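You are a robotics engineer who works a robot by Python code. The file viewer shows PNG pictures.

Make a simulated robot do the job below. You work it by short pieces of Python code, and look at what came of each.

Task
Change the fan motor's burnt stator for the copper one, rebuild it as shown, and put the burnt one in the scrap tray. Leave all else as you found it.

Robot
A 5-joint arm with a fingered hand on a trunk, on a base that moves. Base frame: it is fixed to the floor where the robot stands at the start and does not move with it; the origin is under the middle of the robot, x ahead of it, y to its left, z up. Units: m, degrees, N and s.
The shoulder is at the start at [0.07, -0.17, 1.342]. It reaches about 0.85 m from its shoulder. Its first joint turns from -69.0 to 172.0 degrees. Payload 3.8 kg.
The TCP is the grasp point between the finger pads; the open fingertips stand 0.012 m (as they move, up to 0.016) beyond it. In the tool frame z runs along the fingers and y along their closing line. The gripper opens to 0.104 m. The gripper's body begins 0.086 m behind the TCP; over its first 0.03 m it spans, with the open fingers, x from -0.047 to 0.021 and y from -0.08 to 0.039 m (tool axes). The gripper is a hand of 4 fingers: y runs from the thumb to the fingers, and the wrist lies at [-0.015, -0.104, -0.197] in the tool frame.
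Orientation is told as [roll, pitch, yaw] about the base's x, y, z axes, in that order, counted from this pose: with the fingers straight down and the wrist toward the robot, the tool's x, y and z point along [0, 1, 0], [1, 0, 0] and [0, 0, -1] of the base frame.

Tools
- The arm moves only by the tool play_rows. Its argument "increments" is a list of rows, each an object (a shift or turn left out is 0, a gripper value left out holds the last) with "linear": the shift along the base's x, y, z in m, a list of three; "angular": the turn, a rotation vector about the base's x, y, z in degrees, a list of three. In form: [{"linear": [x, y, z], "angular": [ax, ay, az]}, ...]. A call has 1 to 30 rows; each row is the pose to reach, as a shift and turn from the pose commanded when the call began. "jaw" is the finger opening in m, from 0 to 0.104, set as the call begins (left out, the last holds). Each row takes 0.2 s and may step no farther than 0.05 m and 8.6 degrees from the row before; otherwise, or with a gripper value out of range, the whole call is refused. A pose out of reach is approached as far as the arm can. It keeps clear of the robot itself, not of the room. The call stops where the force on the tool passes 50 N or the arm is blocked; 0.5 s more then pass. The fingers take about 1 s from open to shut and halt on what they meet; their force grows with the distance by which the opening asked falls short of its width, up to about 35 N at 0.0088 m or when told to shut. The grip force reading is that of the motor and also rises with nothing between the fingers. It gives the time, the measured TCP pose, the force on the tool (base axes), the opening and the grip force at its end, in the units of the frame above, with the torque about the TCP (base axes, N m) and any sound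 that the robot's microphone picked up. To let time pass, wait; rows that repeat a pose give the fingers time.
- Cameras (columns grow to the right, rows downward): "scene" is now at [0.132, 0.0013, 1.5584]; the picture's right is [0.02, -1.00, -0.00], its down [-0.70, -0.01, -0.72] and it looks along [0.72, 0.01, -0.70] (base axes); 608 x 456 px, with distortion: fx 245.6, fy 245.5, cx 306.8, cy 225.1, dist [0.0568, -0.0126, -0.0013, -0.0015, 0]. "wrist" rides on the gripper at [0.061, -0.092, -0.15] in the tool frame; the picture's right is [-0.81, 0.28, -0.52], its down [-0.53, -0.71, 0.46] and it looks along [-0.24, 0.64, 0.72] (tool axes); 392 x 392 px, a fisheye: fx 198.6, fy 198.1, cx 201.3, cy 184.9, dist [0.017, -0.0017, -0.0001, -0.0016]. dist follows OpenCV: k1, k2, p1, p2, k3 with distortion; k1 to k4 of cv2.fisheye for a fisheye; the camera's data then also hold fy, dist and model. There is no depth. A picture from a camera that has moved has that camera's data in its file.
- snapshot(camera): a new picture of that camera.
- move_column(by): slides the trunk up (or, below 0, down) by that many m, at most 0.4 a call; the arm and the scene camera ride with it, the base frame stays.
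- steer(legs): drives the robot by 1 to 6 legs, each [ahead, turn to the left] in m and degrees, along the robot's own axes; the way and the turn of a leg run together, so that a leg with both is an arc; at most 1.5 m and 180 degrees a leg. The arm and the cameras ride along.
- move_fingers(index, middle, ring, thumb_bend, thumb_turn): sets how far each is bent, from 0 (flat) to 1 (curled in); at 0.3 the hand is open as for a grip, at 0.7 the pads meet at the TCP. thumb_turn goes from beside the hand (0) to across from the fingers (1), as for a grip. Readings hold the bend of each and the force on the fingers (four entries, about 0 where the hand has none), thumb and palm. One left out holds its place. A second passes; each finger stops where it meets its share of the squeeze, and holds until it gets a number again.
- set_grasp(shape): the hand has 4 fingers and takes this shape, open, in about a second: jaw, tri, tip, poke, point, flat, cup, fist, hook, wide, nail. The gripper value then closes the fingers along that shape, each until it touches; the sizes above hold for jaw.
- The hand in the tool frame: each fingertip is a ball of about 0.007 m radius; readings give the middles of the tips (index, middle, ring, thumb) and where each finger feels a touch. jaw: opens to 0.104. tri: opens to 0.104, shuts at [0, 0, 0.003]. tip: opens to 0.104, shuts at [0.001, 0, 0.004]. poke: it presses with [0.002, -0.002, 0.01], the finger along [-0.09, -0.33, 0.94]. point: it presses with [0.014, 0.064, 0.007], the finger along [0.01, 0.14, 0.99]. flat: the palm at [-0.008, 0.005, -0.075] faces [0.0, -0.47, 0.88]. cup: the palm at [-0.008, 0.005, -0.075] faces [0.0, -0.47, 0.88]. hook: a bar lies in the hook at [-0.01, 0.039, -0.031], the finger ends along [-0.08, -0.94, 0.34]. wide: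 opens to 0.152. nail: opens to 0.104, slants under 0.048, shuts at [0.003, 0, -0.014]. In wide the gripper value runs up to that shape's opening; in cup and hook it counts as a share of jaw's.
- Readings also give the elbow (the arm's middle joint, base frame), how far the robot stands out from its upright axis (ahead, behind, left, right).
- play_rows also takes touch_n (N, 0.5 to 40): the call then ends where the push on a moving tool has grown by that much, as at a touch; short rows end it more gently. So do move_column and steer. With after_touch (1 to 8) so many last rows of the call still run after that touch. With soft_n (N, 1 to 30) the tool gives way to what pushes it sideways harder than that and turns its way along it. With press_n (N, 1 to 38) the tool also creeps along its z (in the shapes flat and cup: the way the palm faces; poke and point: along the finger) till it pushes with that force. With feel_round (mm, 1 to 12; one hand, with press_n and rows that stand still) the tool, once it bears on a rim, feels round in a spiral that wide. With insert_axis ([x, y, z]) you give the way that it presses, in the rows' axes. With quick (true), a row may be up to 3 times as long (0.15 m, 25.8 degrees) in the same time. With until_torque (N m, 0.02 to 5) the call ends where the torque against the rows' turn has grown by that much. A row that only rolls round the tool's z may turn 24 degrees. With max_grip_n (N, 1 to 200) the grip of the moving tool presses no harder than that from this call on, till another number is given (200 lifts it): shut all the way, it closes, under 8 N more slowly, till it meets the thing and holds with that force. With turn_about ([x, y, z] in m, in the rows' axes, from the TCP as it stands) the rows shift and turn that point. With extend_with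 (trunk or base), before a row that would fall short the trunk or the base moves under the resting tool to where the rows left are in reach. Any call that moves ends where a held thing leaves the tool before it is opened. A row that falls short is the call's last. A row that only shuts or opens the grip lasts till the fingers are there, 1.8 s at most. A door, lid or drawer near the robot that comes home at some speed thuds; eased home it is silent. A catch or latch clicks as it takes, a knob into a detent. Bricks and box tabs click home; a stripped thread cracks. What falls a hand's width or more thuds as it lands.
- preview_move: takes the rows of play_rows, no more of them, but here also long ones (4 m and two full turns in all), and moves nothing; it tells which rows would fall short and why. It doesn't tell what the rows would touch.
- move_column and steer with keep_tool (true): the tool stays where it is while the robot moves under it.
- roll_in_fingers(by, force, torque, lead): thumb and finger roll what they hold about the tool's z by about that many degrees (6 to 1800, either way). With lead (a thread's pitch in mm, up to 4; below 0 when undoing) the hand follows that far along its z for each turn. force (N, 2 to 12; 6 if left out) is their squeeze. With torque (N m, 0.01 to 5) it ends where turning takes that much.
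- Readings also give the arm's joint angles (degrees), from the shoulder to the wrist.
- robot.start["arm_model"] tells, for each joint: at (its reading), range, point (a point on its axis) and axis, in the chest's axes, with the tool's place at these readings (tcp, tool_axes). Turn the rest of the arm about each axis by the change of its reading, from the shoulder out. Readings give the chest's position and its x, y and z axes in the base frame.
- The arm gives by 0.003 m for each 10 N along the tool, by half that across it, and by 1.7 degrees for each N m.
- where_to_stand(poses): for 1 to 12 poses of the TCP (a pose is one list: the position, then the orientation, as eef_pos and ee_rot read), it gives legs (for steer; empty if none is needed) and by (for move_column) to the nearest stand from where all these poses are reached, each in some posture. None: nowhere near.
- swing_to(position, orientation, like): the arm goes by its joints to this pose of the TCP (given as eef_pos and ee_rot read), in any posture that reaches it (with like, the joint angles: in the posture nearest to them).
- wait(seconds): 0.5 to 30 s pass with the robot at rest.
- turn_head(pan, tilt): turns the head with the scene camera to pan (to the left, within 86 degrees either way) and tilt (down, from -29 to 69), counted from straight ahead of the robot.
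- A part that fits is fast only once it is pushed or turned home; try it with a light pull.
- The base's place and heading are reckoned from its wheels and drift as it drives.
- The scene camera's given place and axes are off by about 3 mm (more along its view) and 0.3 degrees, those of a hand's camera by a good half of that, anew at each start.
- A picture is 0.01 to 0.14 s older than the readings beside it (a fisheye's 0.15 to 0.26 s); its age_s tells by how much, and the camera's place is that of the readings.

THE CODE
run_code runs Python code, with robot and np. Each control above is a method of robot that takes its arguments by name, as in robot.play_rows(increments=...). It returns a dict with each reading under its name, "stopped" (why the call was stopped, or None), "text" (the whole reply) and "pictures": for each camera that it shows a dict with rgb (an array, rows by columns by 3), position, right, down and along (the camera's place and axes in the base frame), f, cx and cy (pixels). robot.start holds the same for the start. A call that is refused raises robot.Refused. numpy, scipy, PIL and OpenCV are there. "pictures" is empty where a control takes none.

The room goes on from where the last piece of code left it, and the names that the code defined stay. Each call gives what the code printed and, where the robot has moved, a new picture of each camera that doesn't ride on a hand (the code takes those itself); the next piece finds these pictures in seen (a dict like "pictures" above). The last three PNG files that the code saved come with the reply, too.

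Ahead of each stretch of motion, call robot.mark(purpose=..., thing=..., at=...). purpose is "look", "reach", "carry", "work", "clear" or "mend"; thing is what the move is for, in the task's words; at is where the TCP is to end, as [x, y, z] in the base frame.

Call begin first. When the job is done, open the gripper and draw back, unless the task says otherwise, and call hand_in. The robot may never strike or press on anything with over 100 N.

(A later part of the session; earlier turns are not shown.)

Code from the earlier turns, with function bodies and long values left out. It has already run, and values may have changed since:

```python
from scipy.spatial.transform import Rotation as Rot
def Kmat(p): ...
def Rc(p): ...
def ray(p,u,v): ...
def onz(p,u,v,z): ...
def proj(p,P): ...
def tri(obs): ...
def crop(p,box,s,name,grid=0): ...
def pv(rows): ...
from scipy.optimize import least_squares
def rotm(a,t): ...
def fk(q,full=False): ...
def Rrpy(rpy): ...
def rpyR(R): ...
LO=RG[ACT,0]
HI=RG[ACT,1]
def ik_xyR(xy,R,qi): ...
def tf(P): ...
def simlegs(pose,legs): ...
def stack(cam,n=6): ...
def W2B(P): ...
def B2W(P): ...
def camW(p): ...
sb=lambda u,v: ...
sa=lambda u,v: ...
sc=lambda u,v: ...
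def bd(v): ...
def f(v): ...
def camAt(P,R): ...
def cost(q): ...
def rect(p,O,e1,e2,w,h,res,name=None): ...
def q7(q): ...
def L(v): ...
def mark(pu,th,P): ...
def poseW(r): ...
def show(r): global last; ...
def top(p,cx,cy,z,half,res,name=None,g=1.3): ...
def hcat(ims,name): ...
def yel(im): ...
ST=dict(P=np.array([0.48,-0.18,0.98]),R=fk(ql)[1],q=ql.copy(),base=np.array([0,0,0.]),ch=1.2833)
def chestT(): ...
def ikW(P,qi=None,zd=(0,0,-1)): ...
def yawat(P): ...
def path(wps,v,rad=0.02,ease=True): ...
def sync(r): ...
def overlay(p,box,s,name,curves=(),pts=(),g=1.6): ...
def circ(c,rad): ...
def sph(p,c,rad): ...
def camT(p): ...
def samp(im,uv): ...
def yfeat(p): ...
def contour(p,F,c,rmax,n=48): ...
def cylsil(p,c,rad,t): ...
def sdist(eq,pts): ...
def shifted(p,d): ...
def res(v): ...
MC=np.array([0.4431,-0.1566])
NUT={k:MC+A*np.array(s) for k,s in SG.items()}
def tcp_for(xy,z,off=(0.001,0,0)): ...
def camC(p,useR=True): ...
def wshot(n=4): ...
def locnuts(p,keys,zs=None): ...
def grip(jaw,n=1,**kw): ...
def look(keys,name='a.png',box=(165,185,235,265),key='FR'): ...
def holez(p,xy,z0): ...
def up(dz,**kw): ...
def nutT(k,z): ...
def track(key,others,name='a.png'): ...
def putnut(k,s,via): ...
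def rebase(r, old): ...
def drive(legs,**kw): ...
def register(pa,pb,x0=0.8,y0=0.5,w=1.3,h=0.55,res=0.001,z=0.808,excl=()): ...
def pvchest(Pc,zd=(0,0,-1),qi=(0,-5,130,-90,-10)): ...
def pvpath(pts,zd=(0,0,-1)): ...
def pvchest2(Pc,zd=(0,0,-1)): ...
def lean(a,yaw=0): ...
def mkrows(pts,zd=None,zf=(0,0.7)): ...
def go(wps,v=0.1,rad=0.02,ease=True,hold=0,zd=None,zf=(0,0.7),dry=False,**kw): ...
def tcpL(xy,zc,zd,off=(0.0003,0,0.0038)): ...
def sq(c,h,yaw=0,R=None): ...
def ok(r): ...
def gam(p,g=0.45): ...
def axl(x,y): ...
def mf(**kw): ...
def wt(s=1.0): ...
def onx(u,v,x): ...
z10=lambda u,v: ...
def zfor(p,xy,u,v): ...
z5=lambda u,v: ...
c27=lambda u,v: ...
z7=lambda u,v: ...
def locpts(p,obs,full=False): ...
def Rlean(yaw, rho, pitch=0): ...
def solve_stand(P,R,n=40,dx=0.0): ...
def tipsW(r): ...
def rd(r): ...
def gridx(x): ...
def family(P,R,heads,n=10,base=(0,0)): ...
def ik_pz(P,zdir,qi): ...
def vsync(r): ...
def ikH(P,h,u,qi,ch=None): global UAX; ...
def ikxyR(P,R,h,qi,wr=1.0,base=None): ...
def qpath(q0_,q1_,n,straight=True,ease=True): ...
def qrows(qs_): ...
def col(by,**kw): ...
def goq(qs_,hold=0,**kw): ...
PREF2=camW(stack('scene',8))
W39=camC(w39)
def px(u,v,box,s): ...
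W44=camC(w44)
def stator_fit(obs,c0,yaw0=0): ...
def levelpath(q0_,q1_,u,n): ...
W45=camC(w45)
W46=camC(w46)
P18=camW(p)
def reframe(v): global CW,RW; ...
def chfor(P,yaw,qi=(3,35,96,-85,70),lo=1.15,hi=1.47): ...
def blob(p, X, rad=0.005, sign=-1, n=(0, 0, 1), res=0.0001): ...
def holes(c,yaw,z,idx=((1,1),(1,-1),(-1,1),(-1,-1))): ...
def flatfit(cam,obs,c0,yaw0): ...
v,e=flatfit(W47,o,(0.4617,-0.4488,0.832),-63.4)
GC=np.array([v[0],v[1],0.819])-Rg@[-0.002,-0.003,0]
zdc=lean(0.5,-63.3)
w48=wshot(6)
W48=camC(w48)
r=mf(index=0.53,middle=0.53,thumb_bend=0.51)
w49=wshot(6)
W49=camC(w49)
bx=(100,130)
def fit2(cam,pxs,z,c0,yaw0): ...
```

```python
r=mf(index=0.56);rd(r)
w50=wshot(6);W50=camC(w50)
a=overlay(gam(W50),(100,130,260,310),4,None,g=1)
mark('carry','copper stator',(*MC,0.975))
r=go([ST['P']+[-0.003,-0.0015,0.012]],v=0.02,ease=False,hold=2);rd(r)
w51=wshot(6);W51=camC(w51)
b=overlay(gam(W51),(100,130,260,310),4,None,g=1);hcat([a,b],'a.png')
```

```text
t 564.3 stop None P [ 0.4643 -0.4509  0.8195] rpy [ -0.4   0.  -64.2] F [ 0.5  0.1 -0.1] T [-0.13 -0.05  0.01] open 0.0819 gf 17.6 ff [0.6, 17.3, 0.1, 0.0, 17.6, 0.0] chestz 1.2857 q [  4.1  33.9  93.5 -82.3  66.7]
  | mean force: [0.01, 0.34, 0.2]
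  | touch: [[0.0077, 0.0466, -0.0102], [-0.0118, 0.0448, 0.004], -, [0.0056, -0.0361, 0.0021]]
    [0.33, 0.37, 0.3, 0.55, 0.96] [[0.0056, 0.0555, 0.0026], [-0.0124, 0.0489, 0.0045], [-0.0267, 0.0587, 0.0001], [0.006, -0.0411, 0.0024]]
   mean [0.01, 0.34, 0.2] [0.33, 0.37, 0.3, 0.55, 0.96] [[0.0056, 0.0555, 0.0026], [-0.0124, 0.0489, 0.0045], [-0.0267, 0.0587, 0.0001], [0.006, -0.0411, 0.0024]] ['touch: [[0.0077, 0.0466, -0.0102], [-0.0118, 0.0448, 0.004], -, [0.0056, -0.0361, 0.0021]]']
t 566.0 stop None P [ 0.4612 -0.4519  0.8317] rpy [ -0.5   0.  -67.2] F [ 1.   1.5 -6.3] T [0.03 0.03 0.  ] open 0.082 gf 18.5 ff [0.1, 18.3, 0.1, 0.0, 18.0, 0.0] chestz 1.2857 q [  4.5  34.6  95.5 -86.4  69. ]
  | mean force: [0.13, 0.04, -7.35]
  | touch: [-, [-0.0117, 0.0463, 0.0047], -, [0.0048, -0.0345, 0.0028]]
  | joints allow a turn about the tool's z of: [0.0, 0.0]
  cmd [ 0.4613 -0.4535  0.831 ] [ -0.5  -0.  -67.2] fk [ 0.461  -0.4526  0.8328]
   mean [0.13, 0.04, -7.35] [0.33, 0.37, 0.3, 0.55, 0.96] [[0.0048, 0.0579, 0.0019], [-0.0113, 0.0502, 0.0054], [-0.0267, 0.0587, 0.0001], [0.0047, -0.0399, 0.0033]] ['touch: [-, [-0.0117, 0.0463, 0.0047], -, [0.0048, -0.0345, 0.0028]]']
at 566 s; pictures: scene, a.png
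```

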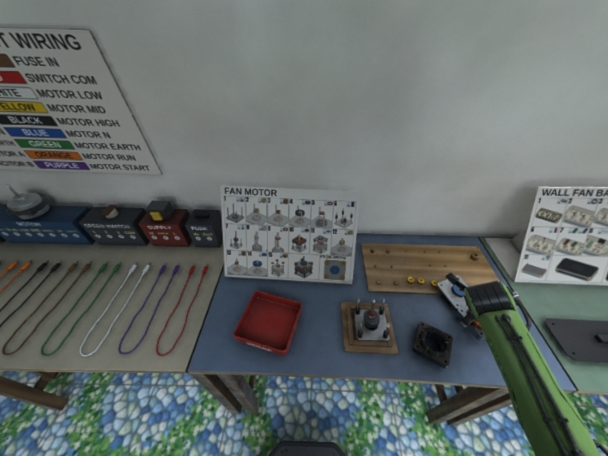

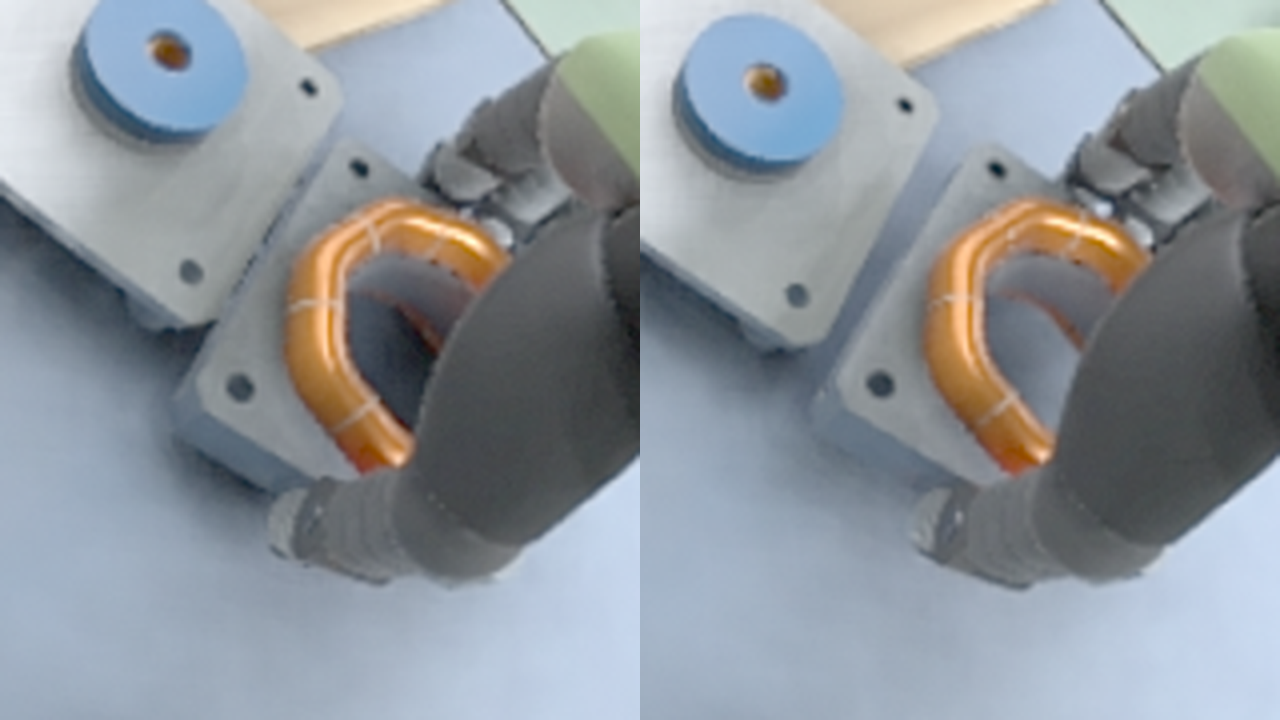

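```python
r=mf(index=0.56);rd(r)
w52=wshot(6);W52=camC(w52)
a=overlay(gam(W52),(100,130,260,310),4,None,g=1);hcat([b,a],'a.png')
```

```text
t 567.1 stop None P [ 0.4614 -0.4518  0.8318] rpy [ -0.5   0.  -67.2] F [ 0.2 -0.4 -6.1] T [ 0.01  0.02 -0.03] open 0.076 gf 24.6 ff [12.5, 12.5, 0.0, 0.1, 24.8, 0.0] chestz 1.2857 q [  4.5  34.6  95.5 -86.4  69. ]
  | mean force: [0.07, -0.02, -7.27]
  | touch: [[0.0082, 0.0435, 0.0026], [-0.0104, 0.0428, 0.0054], -, [0.0039, -0.0395, 0.0032]]
    [0.38, 0.39, 0.3, 0.55, 0.97] [[0.0081, 0.0485, 0.0036], [-0.0111, 0.0465, 0.0051], [-0.0267, 0.0587, 0.0001], [0.0042, -0.0434, 0.0032]]
   mean [0.07, -0.02, -7.27] [0.38, 0.39, 0.3, 0.55, 0.97] [[0.0081, 0.0485, 0.0036], [-0.0111, 0.0465, 0.0051], [-0.0267, 0.0587, 0.0001], [0.0042, -0.0434, 0.0032]] ['touch: [[0.0082, 0.0435, 0.0026], [-0.0104, 0.0428, 0.0054], -, [0.0039, -0.0395, 0.0032]]']
at 567 s; pictures: scene, a.png
```

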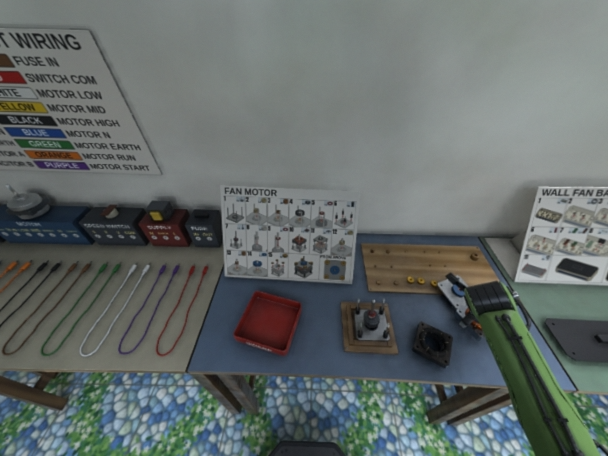

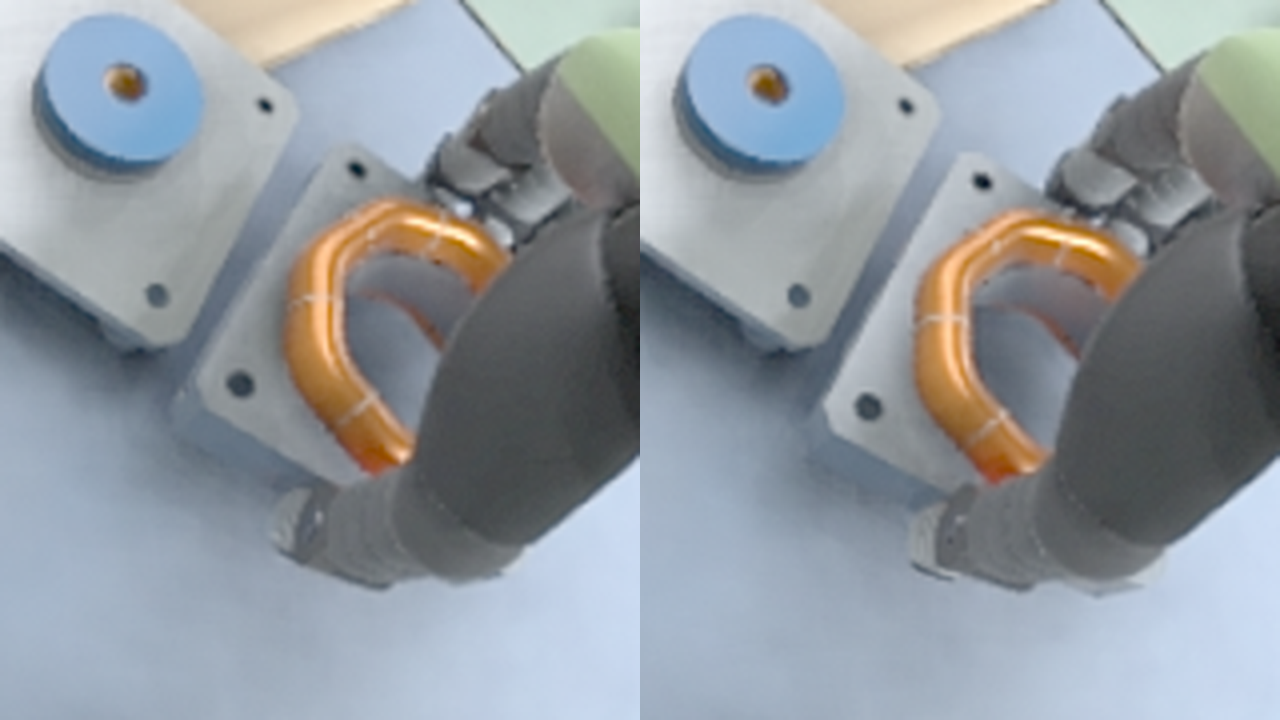

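```python
w52=wshot(16);W52=camC(w52)
def octo(h,c,z): return np.array([[h,h-c,z],[h-c,h,z],[-h+c,h,z],[-h,h-c,z],[-h,-h+c,z],[-h+c,-h,z],[h-c,-h,z],[h,-h+c,z],[h,h-c,z]])
def dens(c,n=8): return np.vstack([np.linspace(c[i],c[i+1],n) for i in range(len(c)-1)])
def smodel(c,R,h=0.041,cf=0.005,t=0.020):
    cs=[dens(octo(h,cf,0)),dens(octo(h,cf,-t))]+[circ((0.033*a,0.033*b,0),0.00275) for a in(1,-1) for b in (1,-1)]
    return [c+x@R.T for x in cs]
v48,e=fit2(W48,[((1,1),px(428,246,bx,5)),((-1,1),px(296,554,bx,5)),((-1,-1),px(631,714,bx,5))],0.83,v[:2],-63.3)
v52,e=fit2(W52,[((1,1),px(343,181,bx,4)),((-1,1),px(228,407,bx,4))],0.842,v[:2],-67);print(v52,rpyR(ST['R']),ST['R'].T@(v52[:3]-ST['P']))
a=overlay(gam(W48),(130,160,245,295),7,None,curves=smodel(v48[:3],rotm([0,0,1],np.radians(v48[3]))),g=1)
b=overlay(gam(W52),(130,160,245,295),7,None,curves=smodel(v52[:3],rotm([0,0,1],np.radians(v52[3]))),g=1);hcat([a,b],'a.png')
a=overlay(gam(W48),(130,160,245,295),7,None,g=1);b=overlay(gam(W52),(130,160,245,295),7,None,g=1);hcat([a,b],'b.png')
```

```text
[  0.4615  -0.4556   0.8371 -68.3568] [ -0.4989  -0.0338 -67.1761] [-0.0007  0.002  -0.006 ]
at 567 s; pictures: a.png, b.png
```

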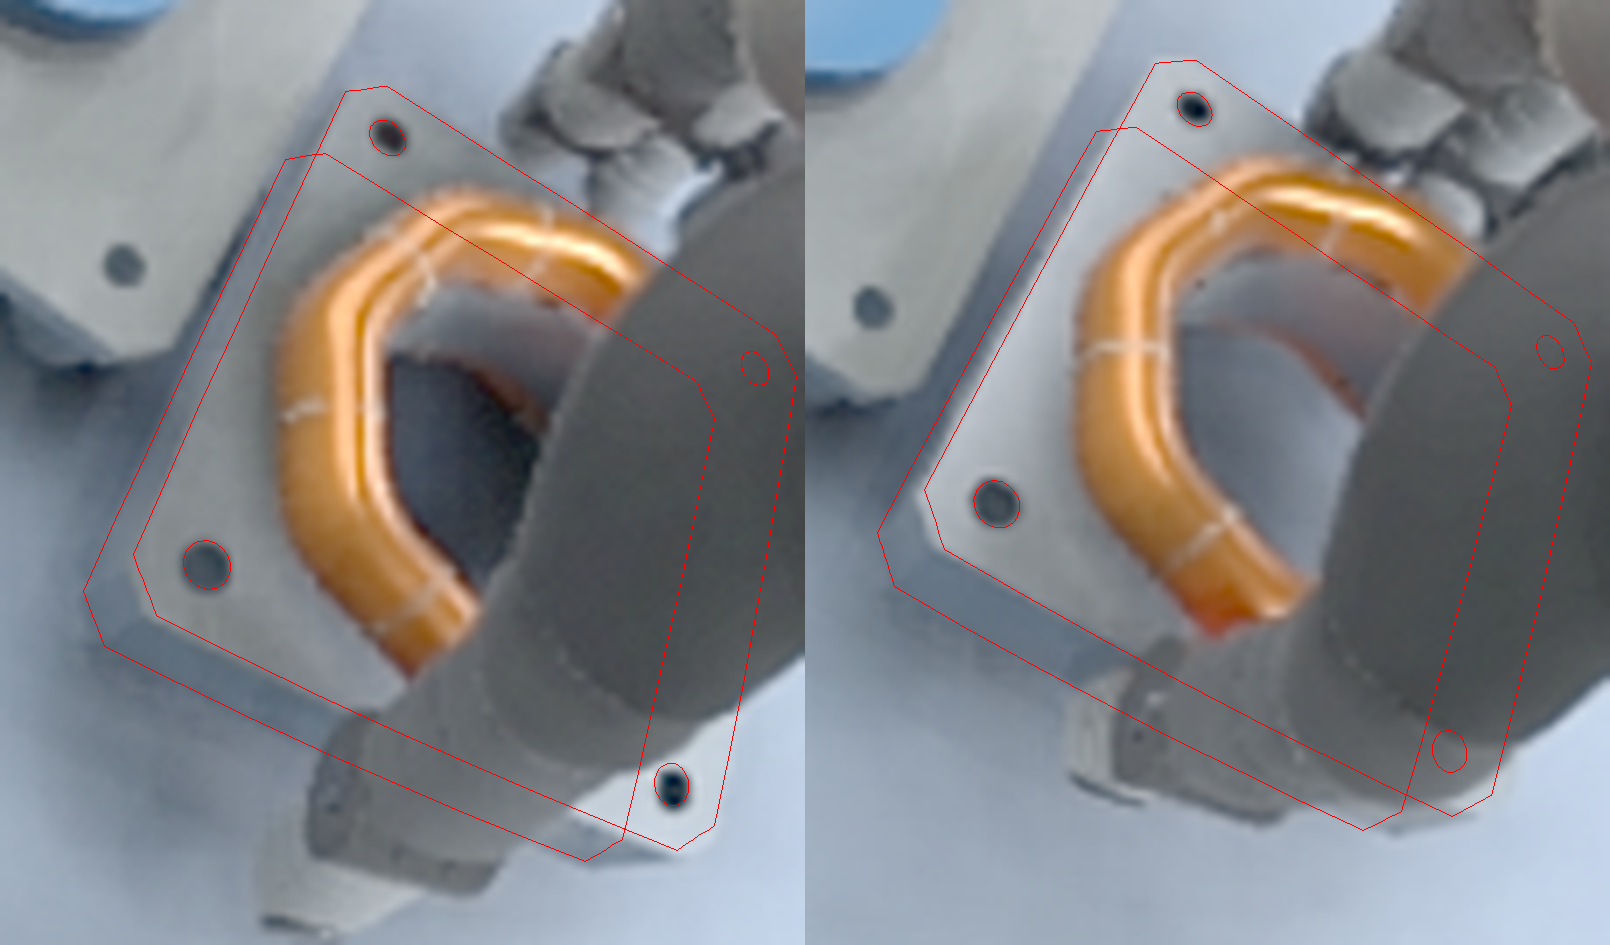

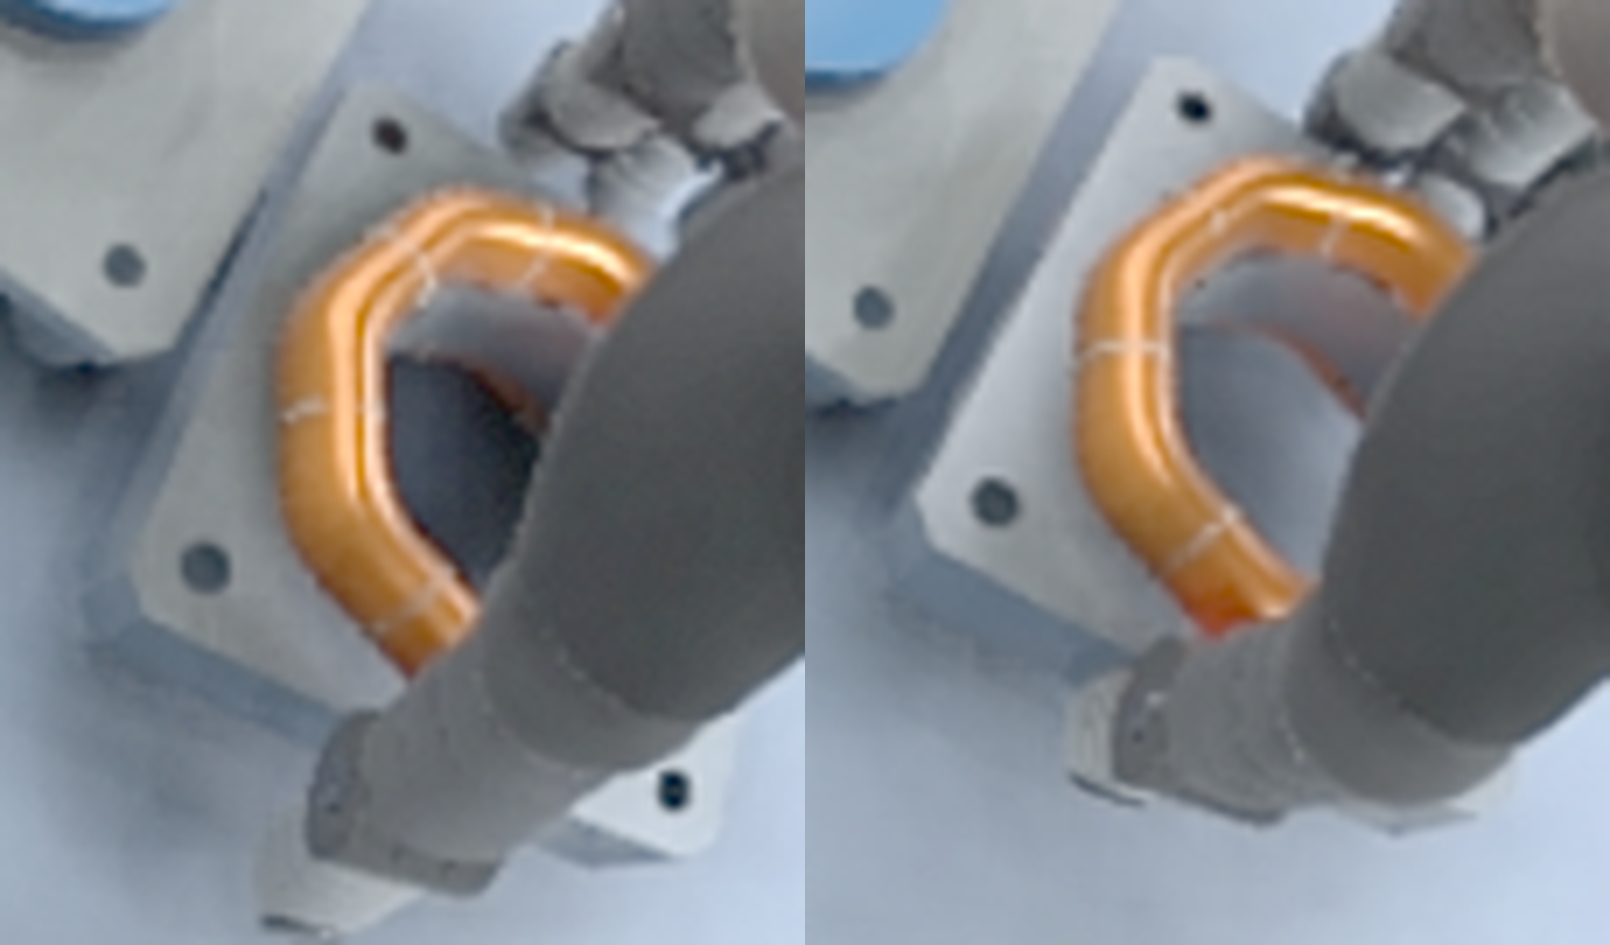

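```python
b7=(130,160)
R48=rotm([0,0,1],np.radians(v48[3]))
ref=[((595,865),-0.019),((687,856),0),((722,828),0),((128,560),0),((147,610),0),((350,90),0),((388,86),0)]
MP=[R48.T@(onz(W48,*px(*uv,b7,7),v48[2]+dz)-v48[:3]) for uv,dz in ref];print(np.array(MP)*1000)
cur=[(592,832),(673,816),(706,790),(112,495),(128,543),(350,62),(388,59)]
o=[(W52,X,px(*uv,b7,7),0.6) for X,uv in zip(MP,cur)]
for (a_,b_),uv in [((1,1),px(388,108,b7,7)),((-1,1),px(190,503,b7,7))]:
    o.append((W52,(0.033*a_,0.033*b_,0),blob(W52,onz(W52,*uv,0.838))[0],2))
c,rv,e=stator_fit(o,v52[:3],v52[3]);Rs=Rot.from_rotvec(np.radians(rv)).as_matrix()@rotm([0,0,1],np.radians(v52[3]))
print(c,rv,e);print('in tool: centre',ST['R'].T@(c-ST['P']),'axis down',ST['R'].T@-Rs[:,2],'fwd',ST['R'].T@Rs[:,0])
overlay(gam(W52),(130,160,245,295),7,'a.png',curves=smodel(c,Rs,h=0.0415,t=0.019),g=1)
```

```text
[[-41.2342 -36.9657 -19.    ]
 [-41.2647 -37.7087   0.    ]
 [-35.9306 -42.2688   0.    ]
 [-36.8282  41.2954   0.    ]
 [-40.9173  37.2371   0.    ]
 [ 36.6896  40.5646   0.    ]
 [ 41.0937  35.9385   0.    ]]
[ 0.4617 -0.4562  0.838 ] [-1.7636  2.9344  0.1252] 0.4137545270946532
in tool: centre [-0.0008  0.0026 -0.007 ] axis down [-0.0504  0.008   0.9987] fwd [-0.0182  0.9998 -0.0089]
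at 567 s; pictures: a.png
```

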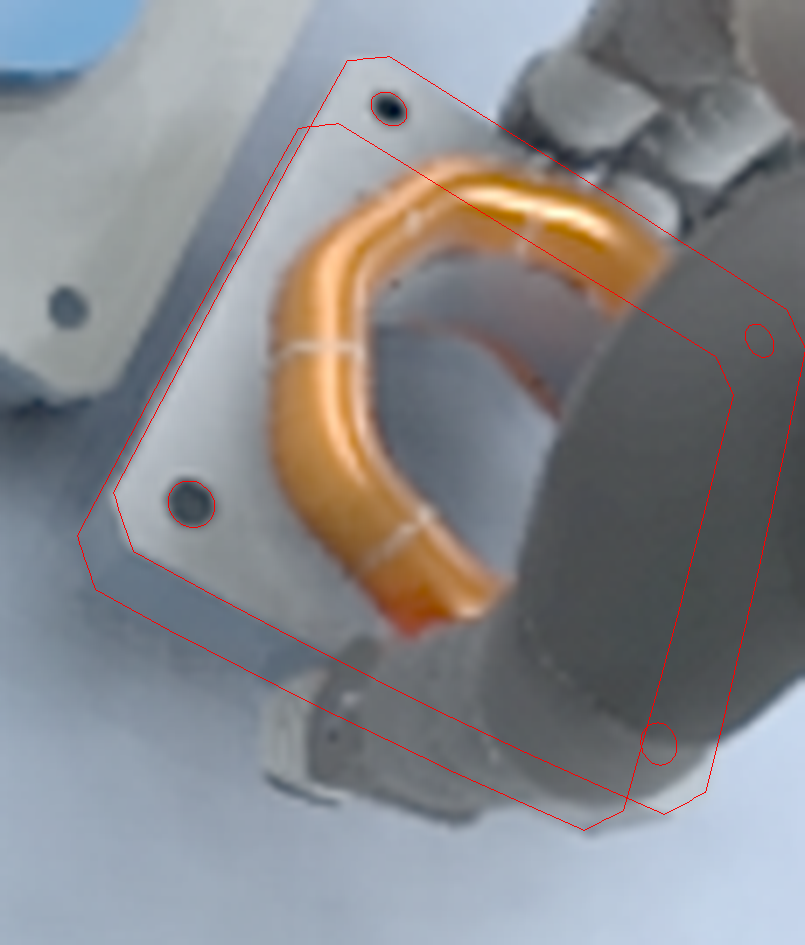

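```python
SC=ST['R'].T@(c-ST['P']);SR=ST['R'].T@Rs   # stator top centre and axes in the tool frame
def placeq(Cw,yaw,h,qi,wt_=0.15,ch=None,tilt=(0,0)):
    # joints that bring the held part's centre to Cw, square to yaw, as level as can be
    Rb=rotm([0,0,1],np.radians(h));c_=np.array([*ST['base'][:2],ST['ch'] if ch is None else ch]);Rt_=Rot.from_rotvec(np.radians([*tilt,0])).as_matrix()@rotm([0,0,1],np.radians(yaw))
    def f(q):
        P,R=fk(q);e=Rot.from_matrix(Rb@R@SR@Rt_.T).as_rotvec();return np.r_[(c_+Rb@(P+R@SC)-Cw)*30,e[0]*wt_,e[1],e[2]]
    rr=least_squares(f,np.clip(qi,LO+.01,HI-.01),bounds=(LO,HI),x_scale=50);P,R=fk(rr.x)
    return rr.x,np.degrees(Rot.from_matrix(Rb@R@SR@rotm([0,0,1],np.radians(yaw)).T).as_rotvec())
for h in (0.5,-1,-2,-3,-4,-5,-6):
    for z in (0.915,0.875):
        q,e=placeq(np.array([*MC,z]),0,h,[0,0,125,-86,0]);print(h,z,q.round(1),e.round(2))
```

```text
0.5 0.915 [  0.3   0.6 129.8 -93.6  -0.6] [-3.84  0.   -0.06]
0.5 0.875 [ -3.4   0.5 124.6 -84.7  -0.6] [-3.79  0.   -0.06]
-1 0.915 [  1.   -1.4 129.  -93.5  -2.5] [-3.02  0.   -0.04]
-1 0.875 [ -2.7  -1.3 123.8 -84.6  -2.6] [-3.12  0.   -0.05]
-2 0.915 [  1.4  -2.6 128.4 -93.4  -3.7] [-2.47  0.   -0.04]
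-2 0.875 [ -2.3  -2.5 123.2 -84.6  -3.9] [-2.68  0.   -0.04]
-3 0.915 [  1.8  -3.9 127.9 -93.3  -4.8] [-1.93  0.   -0.03]
-3 0.875 [ -1.8  -3.7 122.7 -84.5  -5.1] [-2.23  0.   -0.03]
-4 0.915 [  2.2  -5.1 127.3 -93.2  -6. ] [-1.38  0.   -0.02]
-4 0.875 [ -1.4  -4.9 122.1 -84.5  -6.4] [-1.78  0.   -0.03]
-5 0.915 [  2.6  -6.3 126.7 -93.1  -7.1] [-0.83  0.   -0.01]
-5 0.875 [ -1.   -6.1 121.6 -84.5  -7.6] [-1.33  0.   -0.02]
-6 0.915 [  2.9  -7.5 126.1 -93.1  -8.2] [-0.29  0.   -0.  ]
-6 0.875 [ -0.6  -7.2 121.  -84.4  -8.8] [-0.87  0.   -0.01]
at 567 s; pictures: none, as the robot has not moved
```

```python
UAX=-SR[:,2].copy();ST['zd']=ST['R']@UAX
qT,e=placeq(np.array([*MC,0.982]),0,-5,[0,-5,130,-100,-5]);print(qT,e)
c_,Rb=chestT();PT_,RT_=fk(qT);PT_=c_+Rb@PT_;zT=Rb@RT_@UAX;print(PT_,zT)
P0=ST['P'].copy()
r=go([P0+[-0.006,0.0,0.07],(0.45,-0.30,0.972),PT_],v=0.11,rad=0.06,zd=zT);rd(r);ok(r)
r=drive([[0,-5-ST['base'][2]+0.15]]);rd(r);ok(r)
w53=wshot(12);W53=camC(w53)
st=[np.array([[*NUT[k],0.840],[*NUT[k],0.890]]) for k in NUT]+[np.array([[*MC,0.87],[*MC,0.938]])]
overlay(gam(W53),(110,160,250,320),6,'a.png',curves=smodel(ST['P']+ST['R']@SC,ST['R']@SR,h=0.0415,t=0.019)+st,g=1)
p=stack('scene',10);P19=camW(p);register(PREF2,P19)
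```

```text
[  11.0093   -6.472   133.2945 -108.2093   -5.9591] [-0.0876  0.0002 -0.0012]
[ 0.4532 -0.1124  0.975 ] [ 0.0001 -0.0015 -1.    ]
t 571.5 stop None P [ 0.4543 -0.111   0.9757] rpy [2.9 0.3 6.6] F [-0.   0.4 -6.8] T [-0.03  0.02  0.02] open 0.0759 gf 25.2 ff [12.3, 12.6, 0.1, 0.1, 24.7, 0.0] chestz 1.2863 q [  11.    -6.5  133.5 -108.2   -5.9]
  | touch: [[0.0079, 0.043, 0.0034], [-0.0101, 0.0427, 0.0046], -, [0.0044, -0.0393, 0.003]]
  | joints allow a turn about the tool's z of: [0.0, 0.0]
  cmd [ 0.4532 -0.1124  0.975 ] [2.8 0.5 6.6] fk [ 0.4531 -0.1123  0.9767]
   mean None [0.38, 0.39, 0.3, 0.55, 0.97] [[0.0081, 0.0485, 0.0036], [-0.0111, 0.0465, 0.0051], [-0.0267, 0.0587, 0.0001], [0.0042, -0.0434, 0.0032]] ['touch: [[0.0079, 0.043, 0.0034], [-0.0101, 0.0427, 0.0046], -, [0.0044, -0.0393, 0.003]]']
t 572.6 stop None P [ 0.4421 -0.1534  0.9754] rpy [3.  0.4 1.2] F [-0.3  0.1 -7.6] T [-0.02  0.04  0.  ] open 0.0759 gf 24.7 ff [12.2, 12.7, 0.0, 0.0, 24.8, 0.0] chestz 1.2864 q [  11.    -6.6  133.4 -108.2   -5.9]
  | touch: [[0.0082, 0.0431, 0.0025], [-0.0097, 0.0419, 0.0055], -, [0.0034, -0.0393, 0.0024]]
base [ 0.0015  0.0011 -5.0254] cmd [ 0.4425 -0.1534  0.975 ] [2.8 0.5 1. ]
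   mean None [0.38, 0.39, 0.3, 0.55, 0.97] [[0.0081, 0.0485, 0.0036], [-0.0111, 0.0465, 0.0051], [-0.0267, 0.0587, 0.0001], [0.0042, -0.0434, 0.0032]] ['touch: [[0.0082, 0.0431, 0.0025], [-0.0097, 0.0419, 0.0055], -, [0.0034, -0.0393, 0.0024]]']
reg n 319 shift at motor mm [-0.214   0.8919] deg 0.07101858400148199 med 0.4502043939264566
at 573 s; pictures: scene, a.png
```

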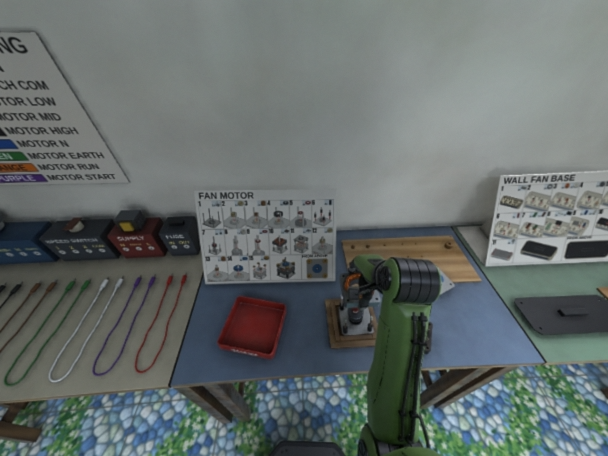

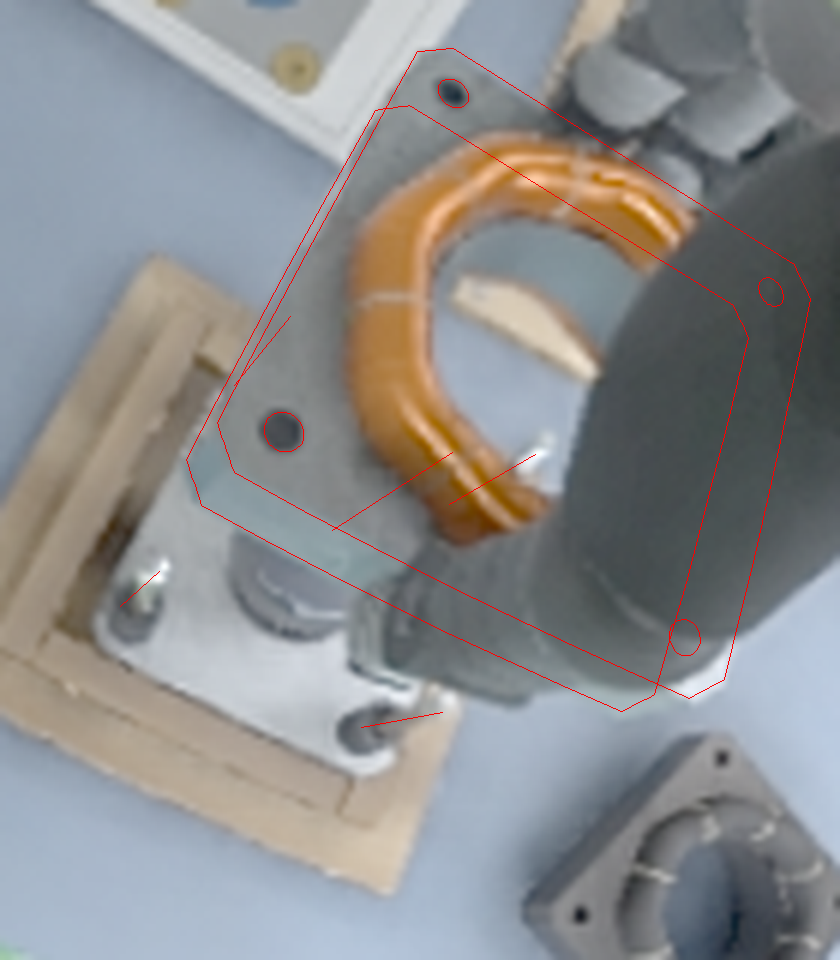

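```python
b6=(110,160)
for k,uv in (('NL',(163,571)),('FR',(542,446))): print(k,(onz(W53,*px(*uv,b6,6),0.89)-[*NUT[k],0.89])*1000)
def place(Cw,yaw,v=0.05,n=None,wt_=0.15,tilt=(0,0),**kw):
    C0=ST['P']+ST['R']@SC;Cw=np.array(Cw,float);n=n or int(max(1,np.ceil(np.linalg.norm(Cw-C0)/v/0.2)));t=np.arange(1,n+1)/n
    if n>3 and 'touch_n' not in kw: t=0.35*t+0.65*(0.5-0.5*np.cos(np.pi*t))
    c_,Rb=chestT();off=ST['P']-(c_+Rb@fk(ST['q'])[0]);q=ST['q'];qs_=[]
    for x in t: q,e=placeq(C0+(Cw-C0)*x-off,yaw,ST['base'][2],q,wt_,tilt=tilt);qs_.append(q)
    r=goq(qs_,**kw);print('  part',ST['P']+ST['R']@SC,e.round(2));return r
r=place((MC[0]+0.0005,MC[1]-0.001,0.936),0,v=0.05,hold=2);rd(r)
w54=wshot(16);W54=camC(w54)
overlay(gam(W54),(110,160,250,320),6,'a.png',curves=smodel(ST['P']+ST['R']@SC,ST['R']@SR,h=0.0415,t=0.019)+st,g=1)
overlay(gam(W54),(110,160,250,320),6,'b.png',g=1)
p=stack('scene',16);P20=camW(p);crop(gam(p,0.6),(315,260,395,355),10,'c.png')
```

```text
NL [ 0.52   -0.5178  0.    ]
FR [ 2.8977 -0.8448  0.    ]
t 575.1 stop None P [ 0.4387 -0.156   0.9301] rpy [2.  0.3 1. ] F [-0.2  1.  -6.2] T [-0.01 -0.   -0.01] open 0.0759 gf 24.9 ff [12.2, 12.6, 0.0, 0.0, 24.7, 0.1] chestz 1.2877 q [  4.4  -6.  129.7 -97.8  -6.8]
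  | mean force: [-0.04, 0.29, -7.51]
  | touch: [[0.0083, 0.0427, 0.0037], [-0.0091, 0.0423, 0.0053], -, [0.0043, -0.0396, 0.0031]]
  | joints allow a turn about the tool's z of: [0.0, 0.0]
  cmd [ 0.4409 -0.1567  0.929 ] [1.8 0.5 1. ] fk [ 0.4397 -0.1562  0.9313]
  part [ 0.4436 -0.1576  0.936 ] [-1.1   0.   -0.02]
   mean [-0.04, 0.29, -7.51] [0.38, 0.39, 0.3, 0.55, 0.97] [[0.0081, 0.0485, 0.0036], [-0.0111, 0.0465, 0.0051], [-0.0267, 0.0587, 0.0001], [0.0042, -0.0434, 0.0032]] ['touch: [[0.0083, 0.0427, 0.0037], [-0.0091, 0.0423, 0.0053], -, [0.0043, -0.0396, 0.0031]]']
at 575 s; pictures: scene, a.png, b.png, c.png
```

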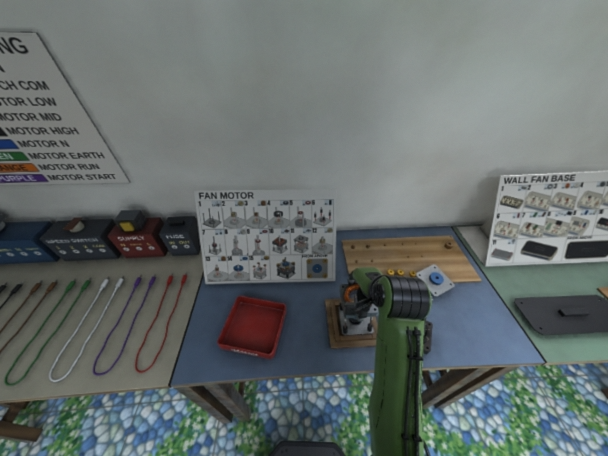

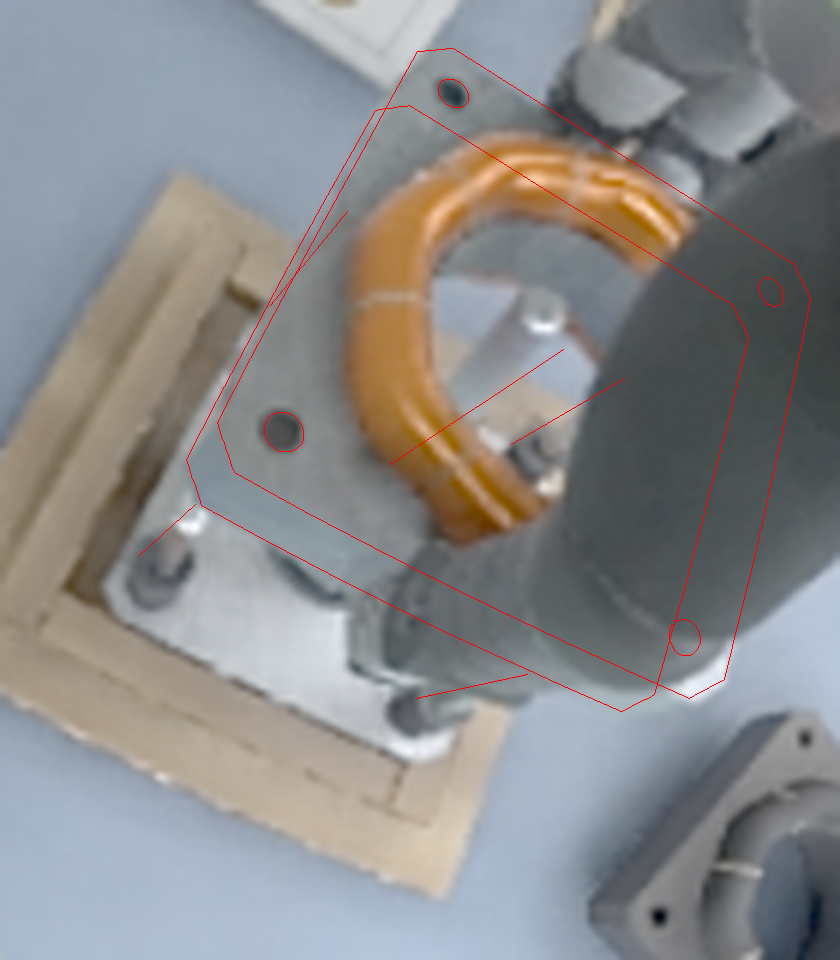

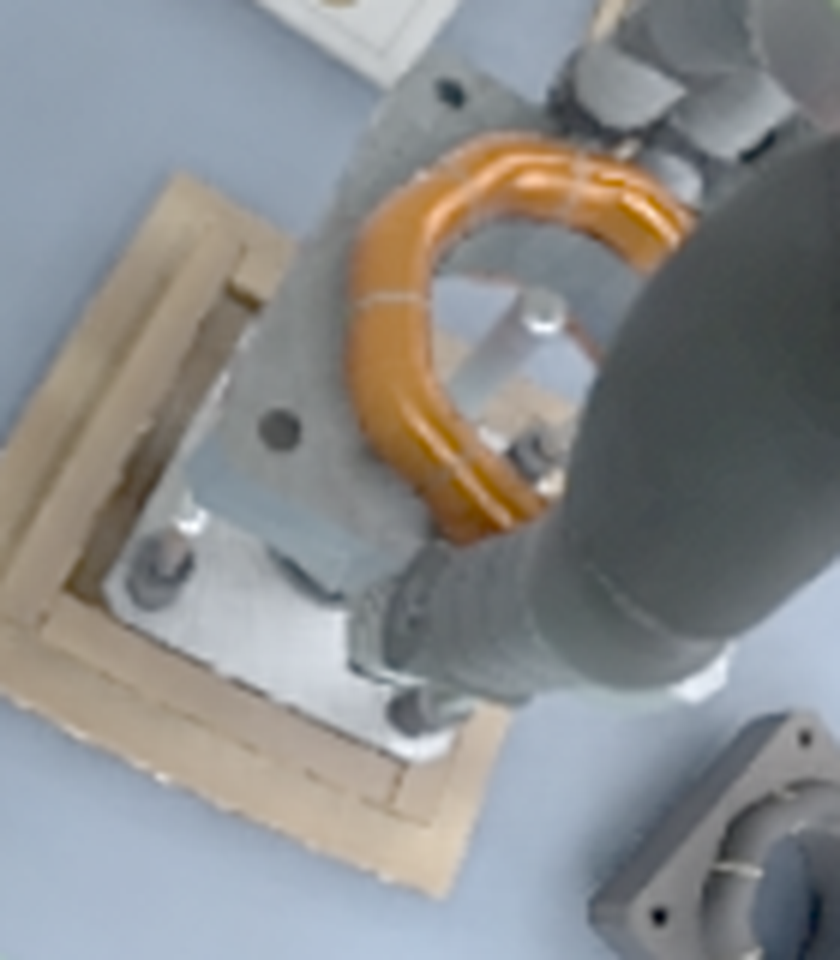

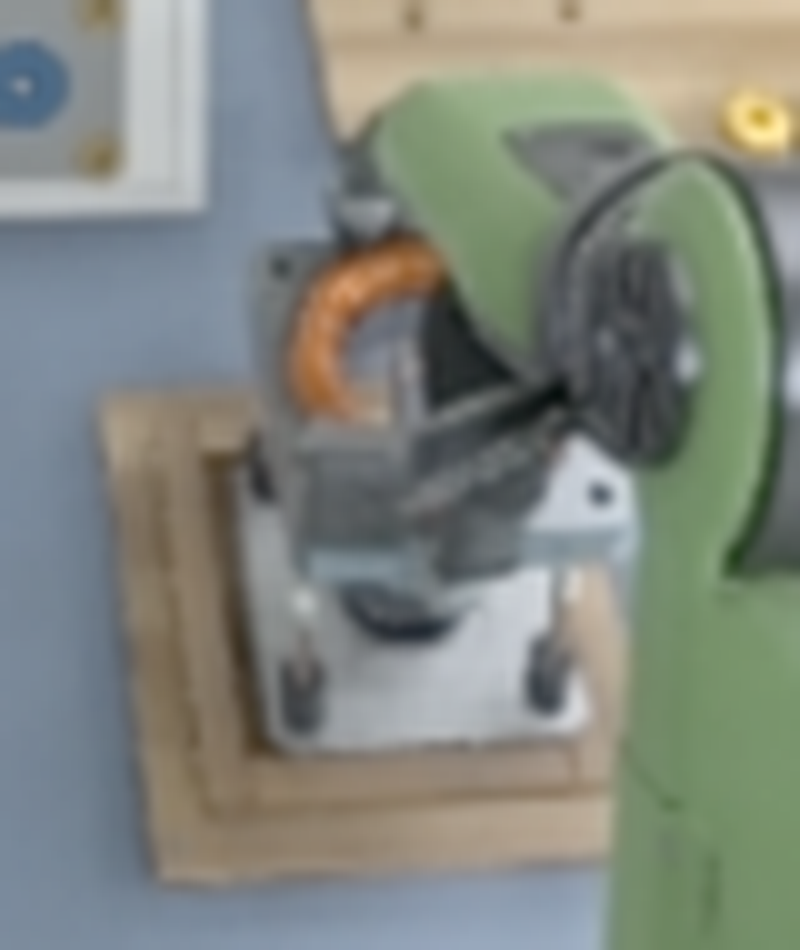

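```python
st0=[np.array([[*NUT[k],0.818],[*NUT[k],0.890]]) for k in NUT]+[np.array([[*MC,0.87],[*MC,0.938]])]
a=overlay(gam(P18,0.6),(335,285,410,360),10,None,curves=st0,g=1);b=overlay(gam(P18,0.6),(335,285,410,360),10,None,g=1);hcat([a,b],'a.png')
a=overlay(gam(W46),(10,170,140,320),6,None,curves=st0,g=1);b=overlay(gam(W45),(0,130,130,280),6,None,curves=st0,g=1);hcat([a,b],'b.png')
a=overlay(gam(W39),(115,205,245,335),6,None,g=1);b=overlay(gam(W44),(115,205,245,335),6,None,g=1);hcat([a,b],'c.png')
```

```text
at 575 s; pictures: a.png, b.png, c.png
```

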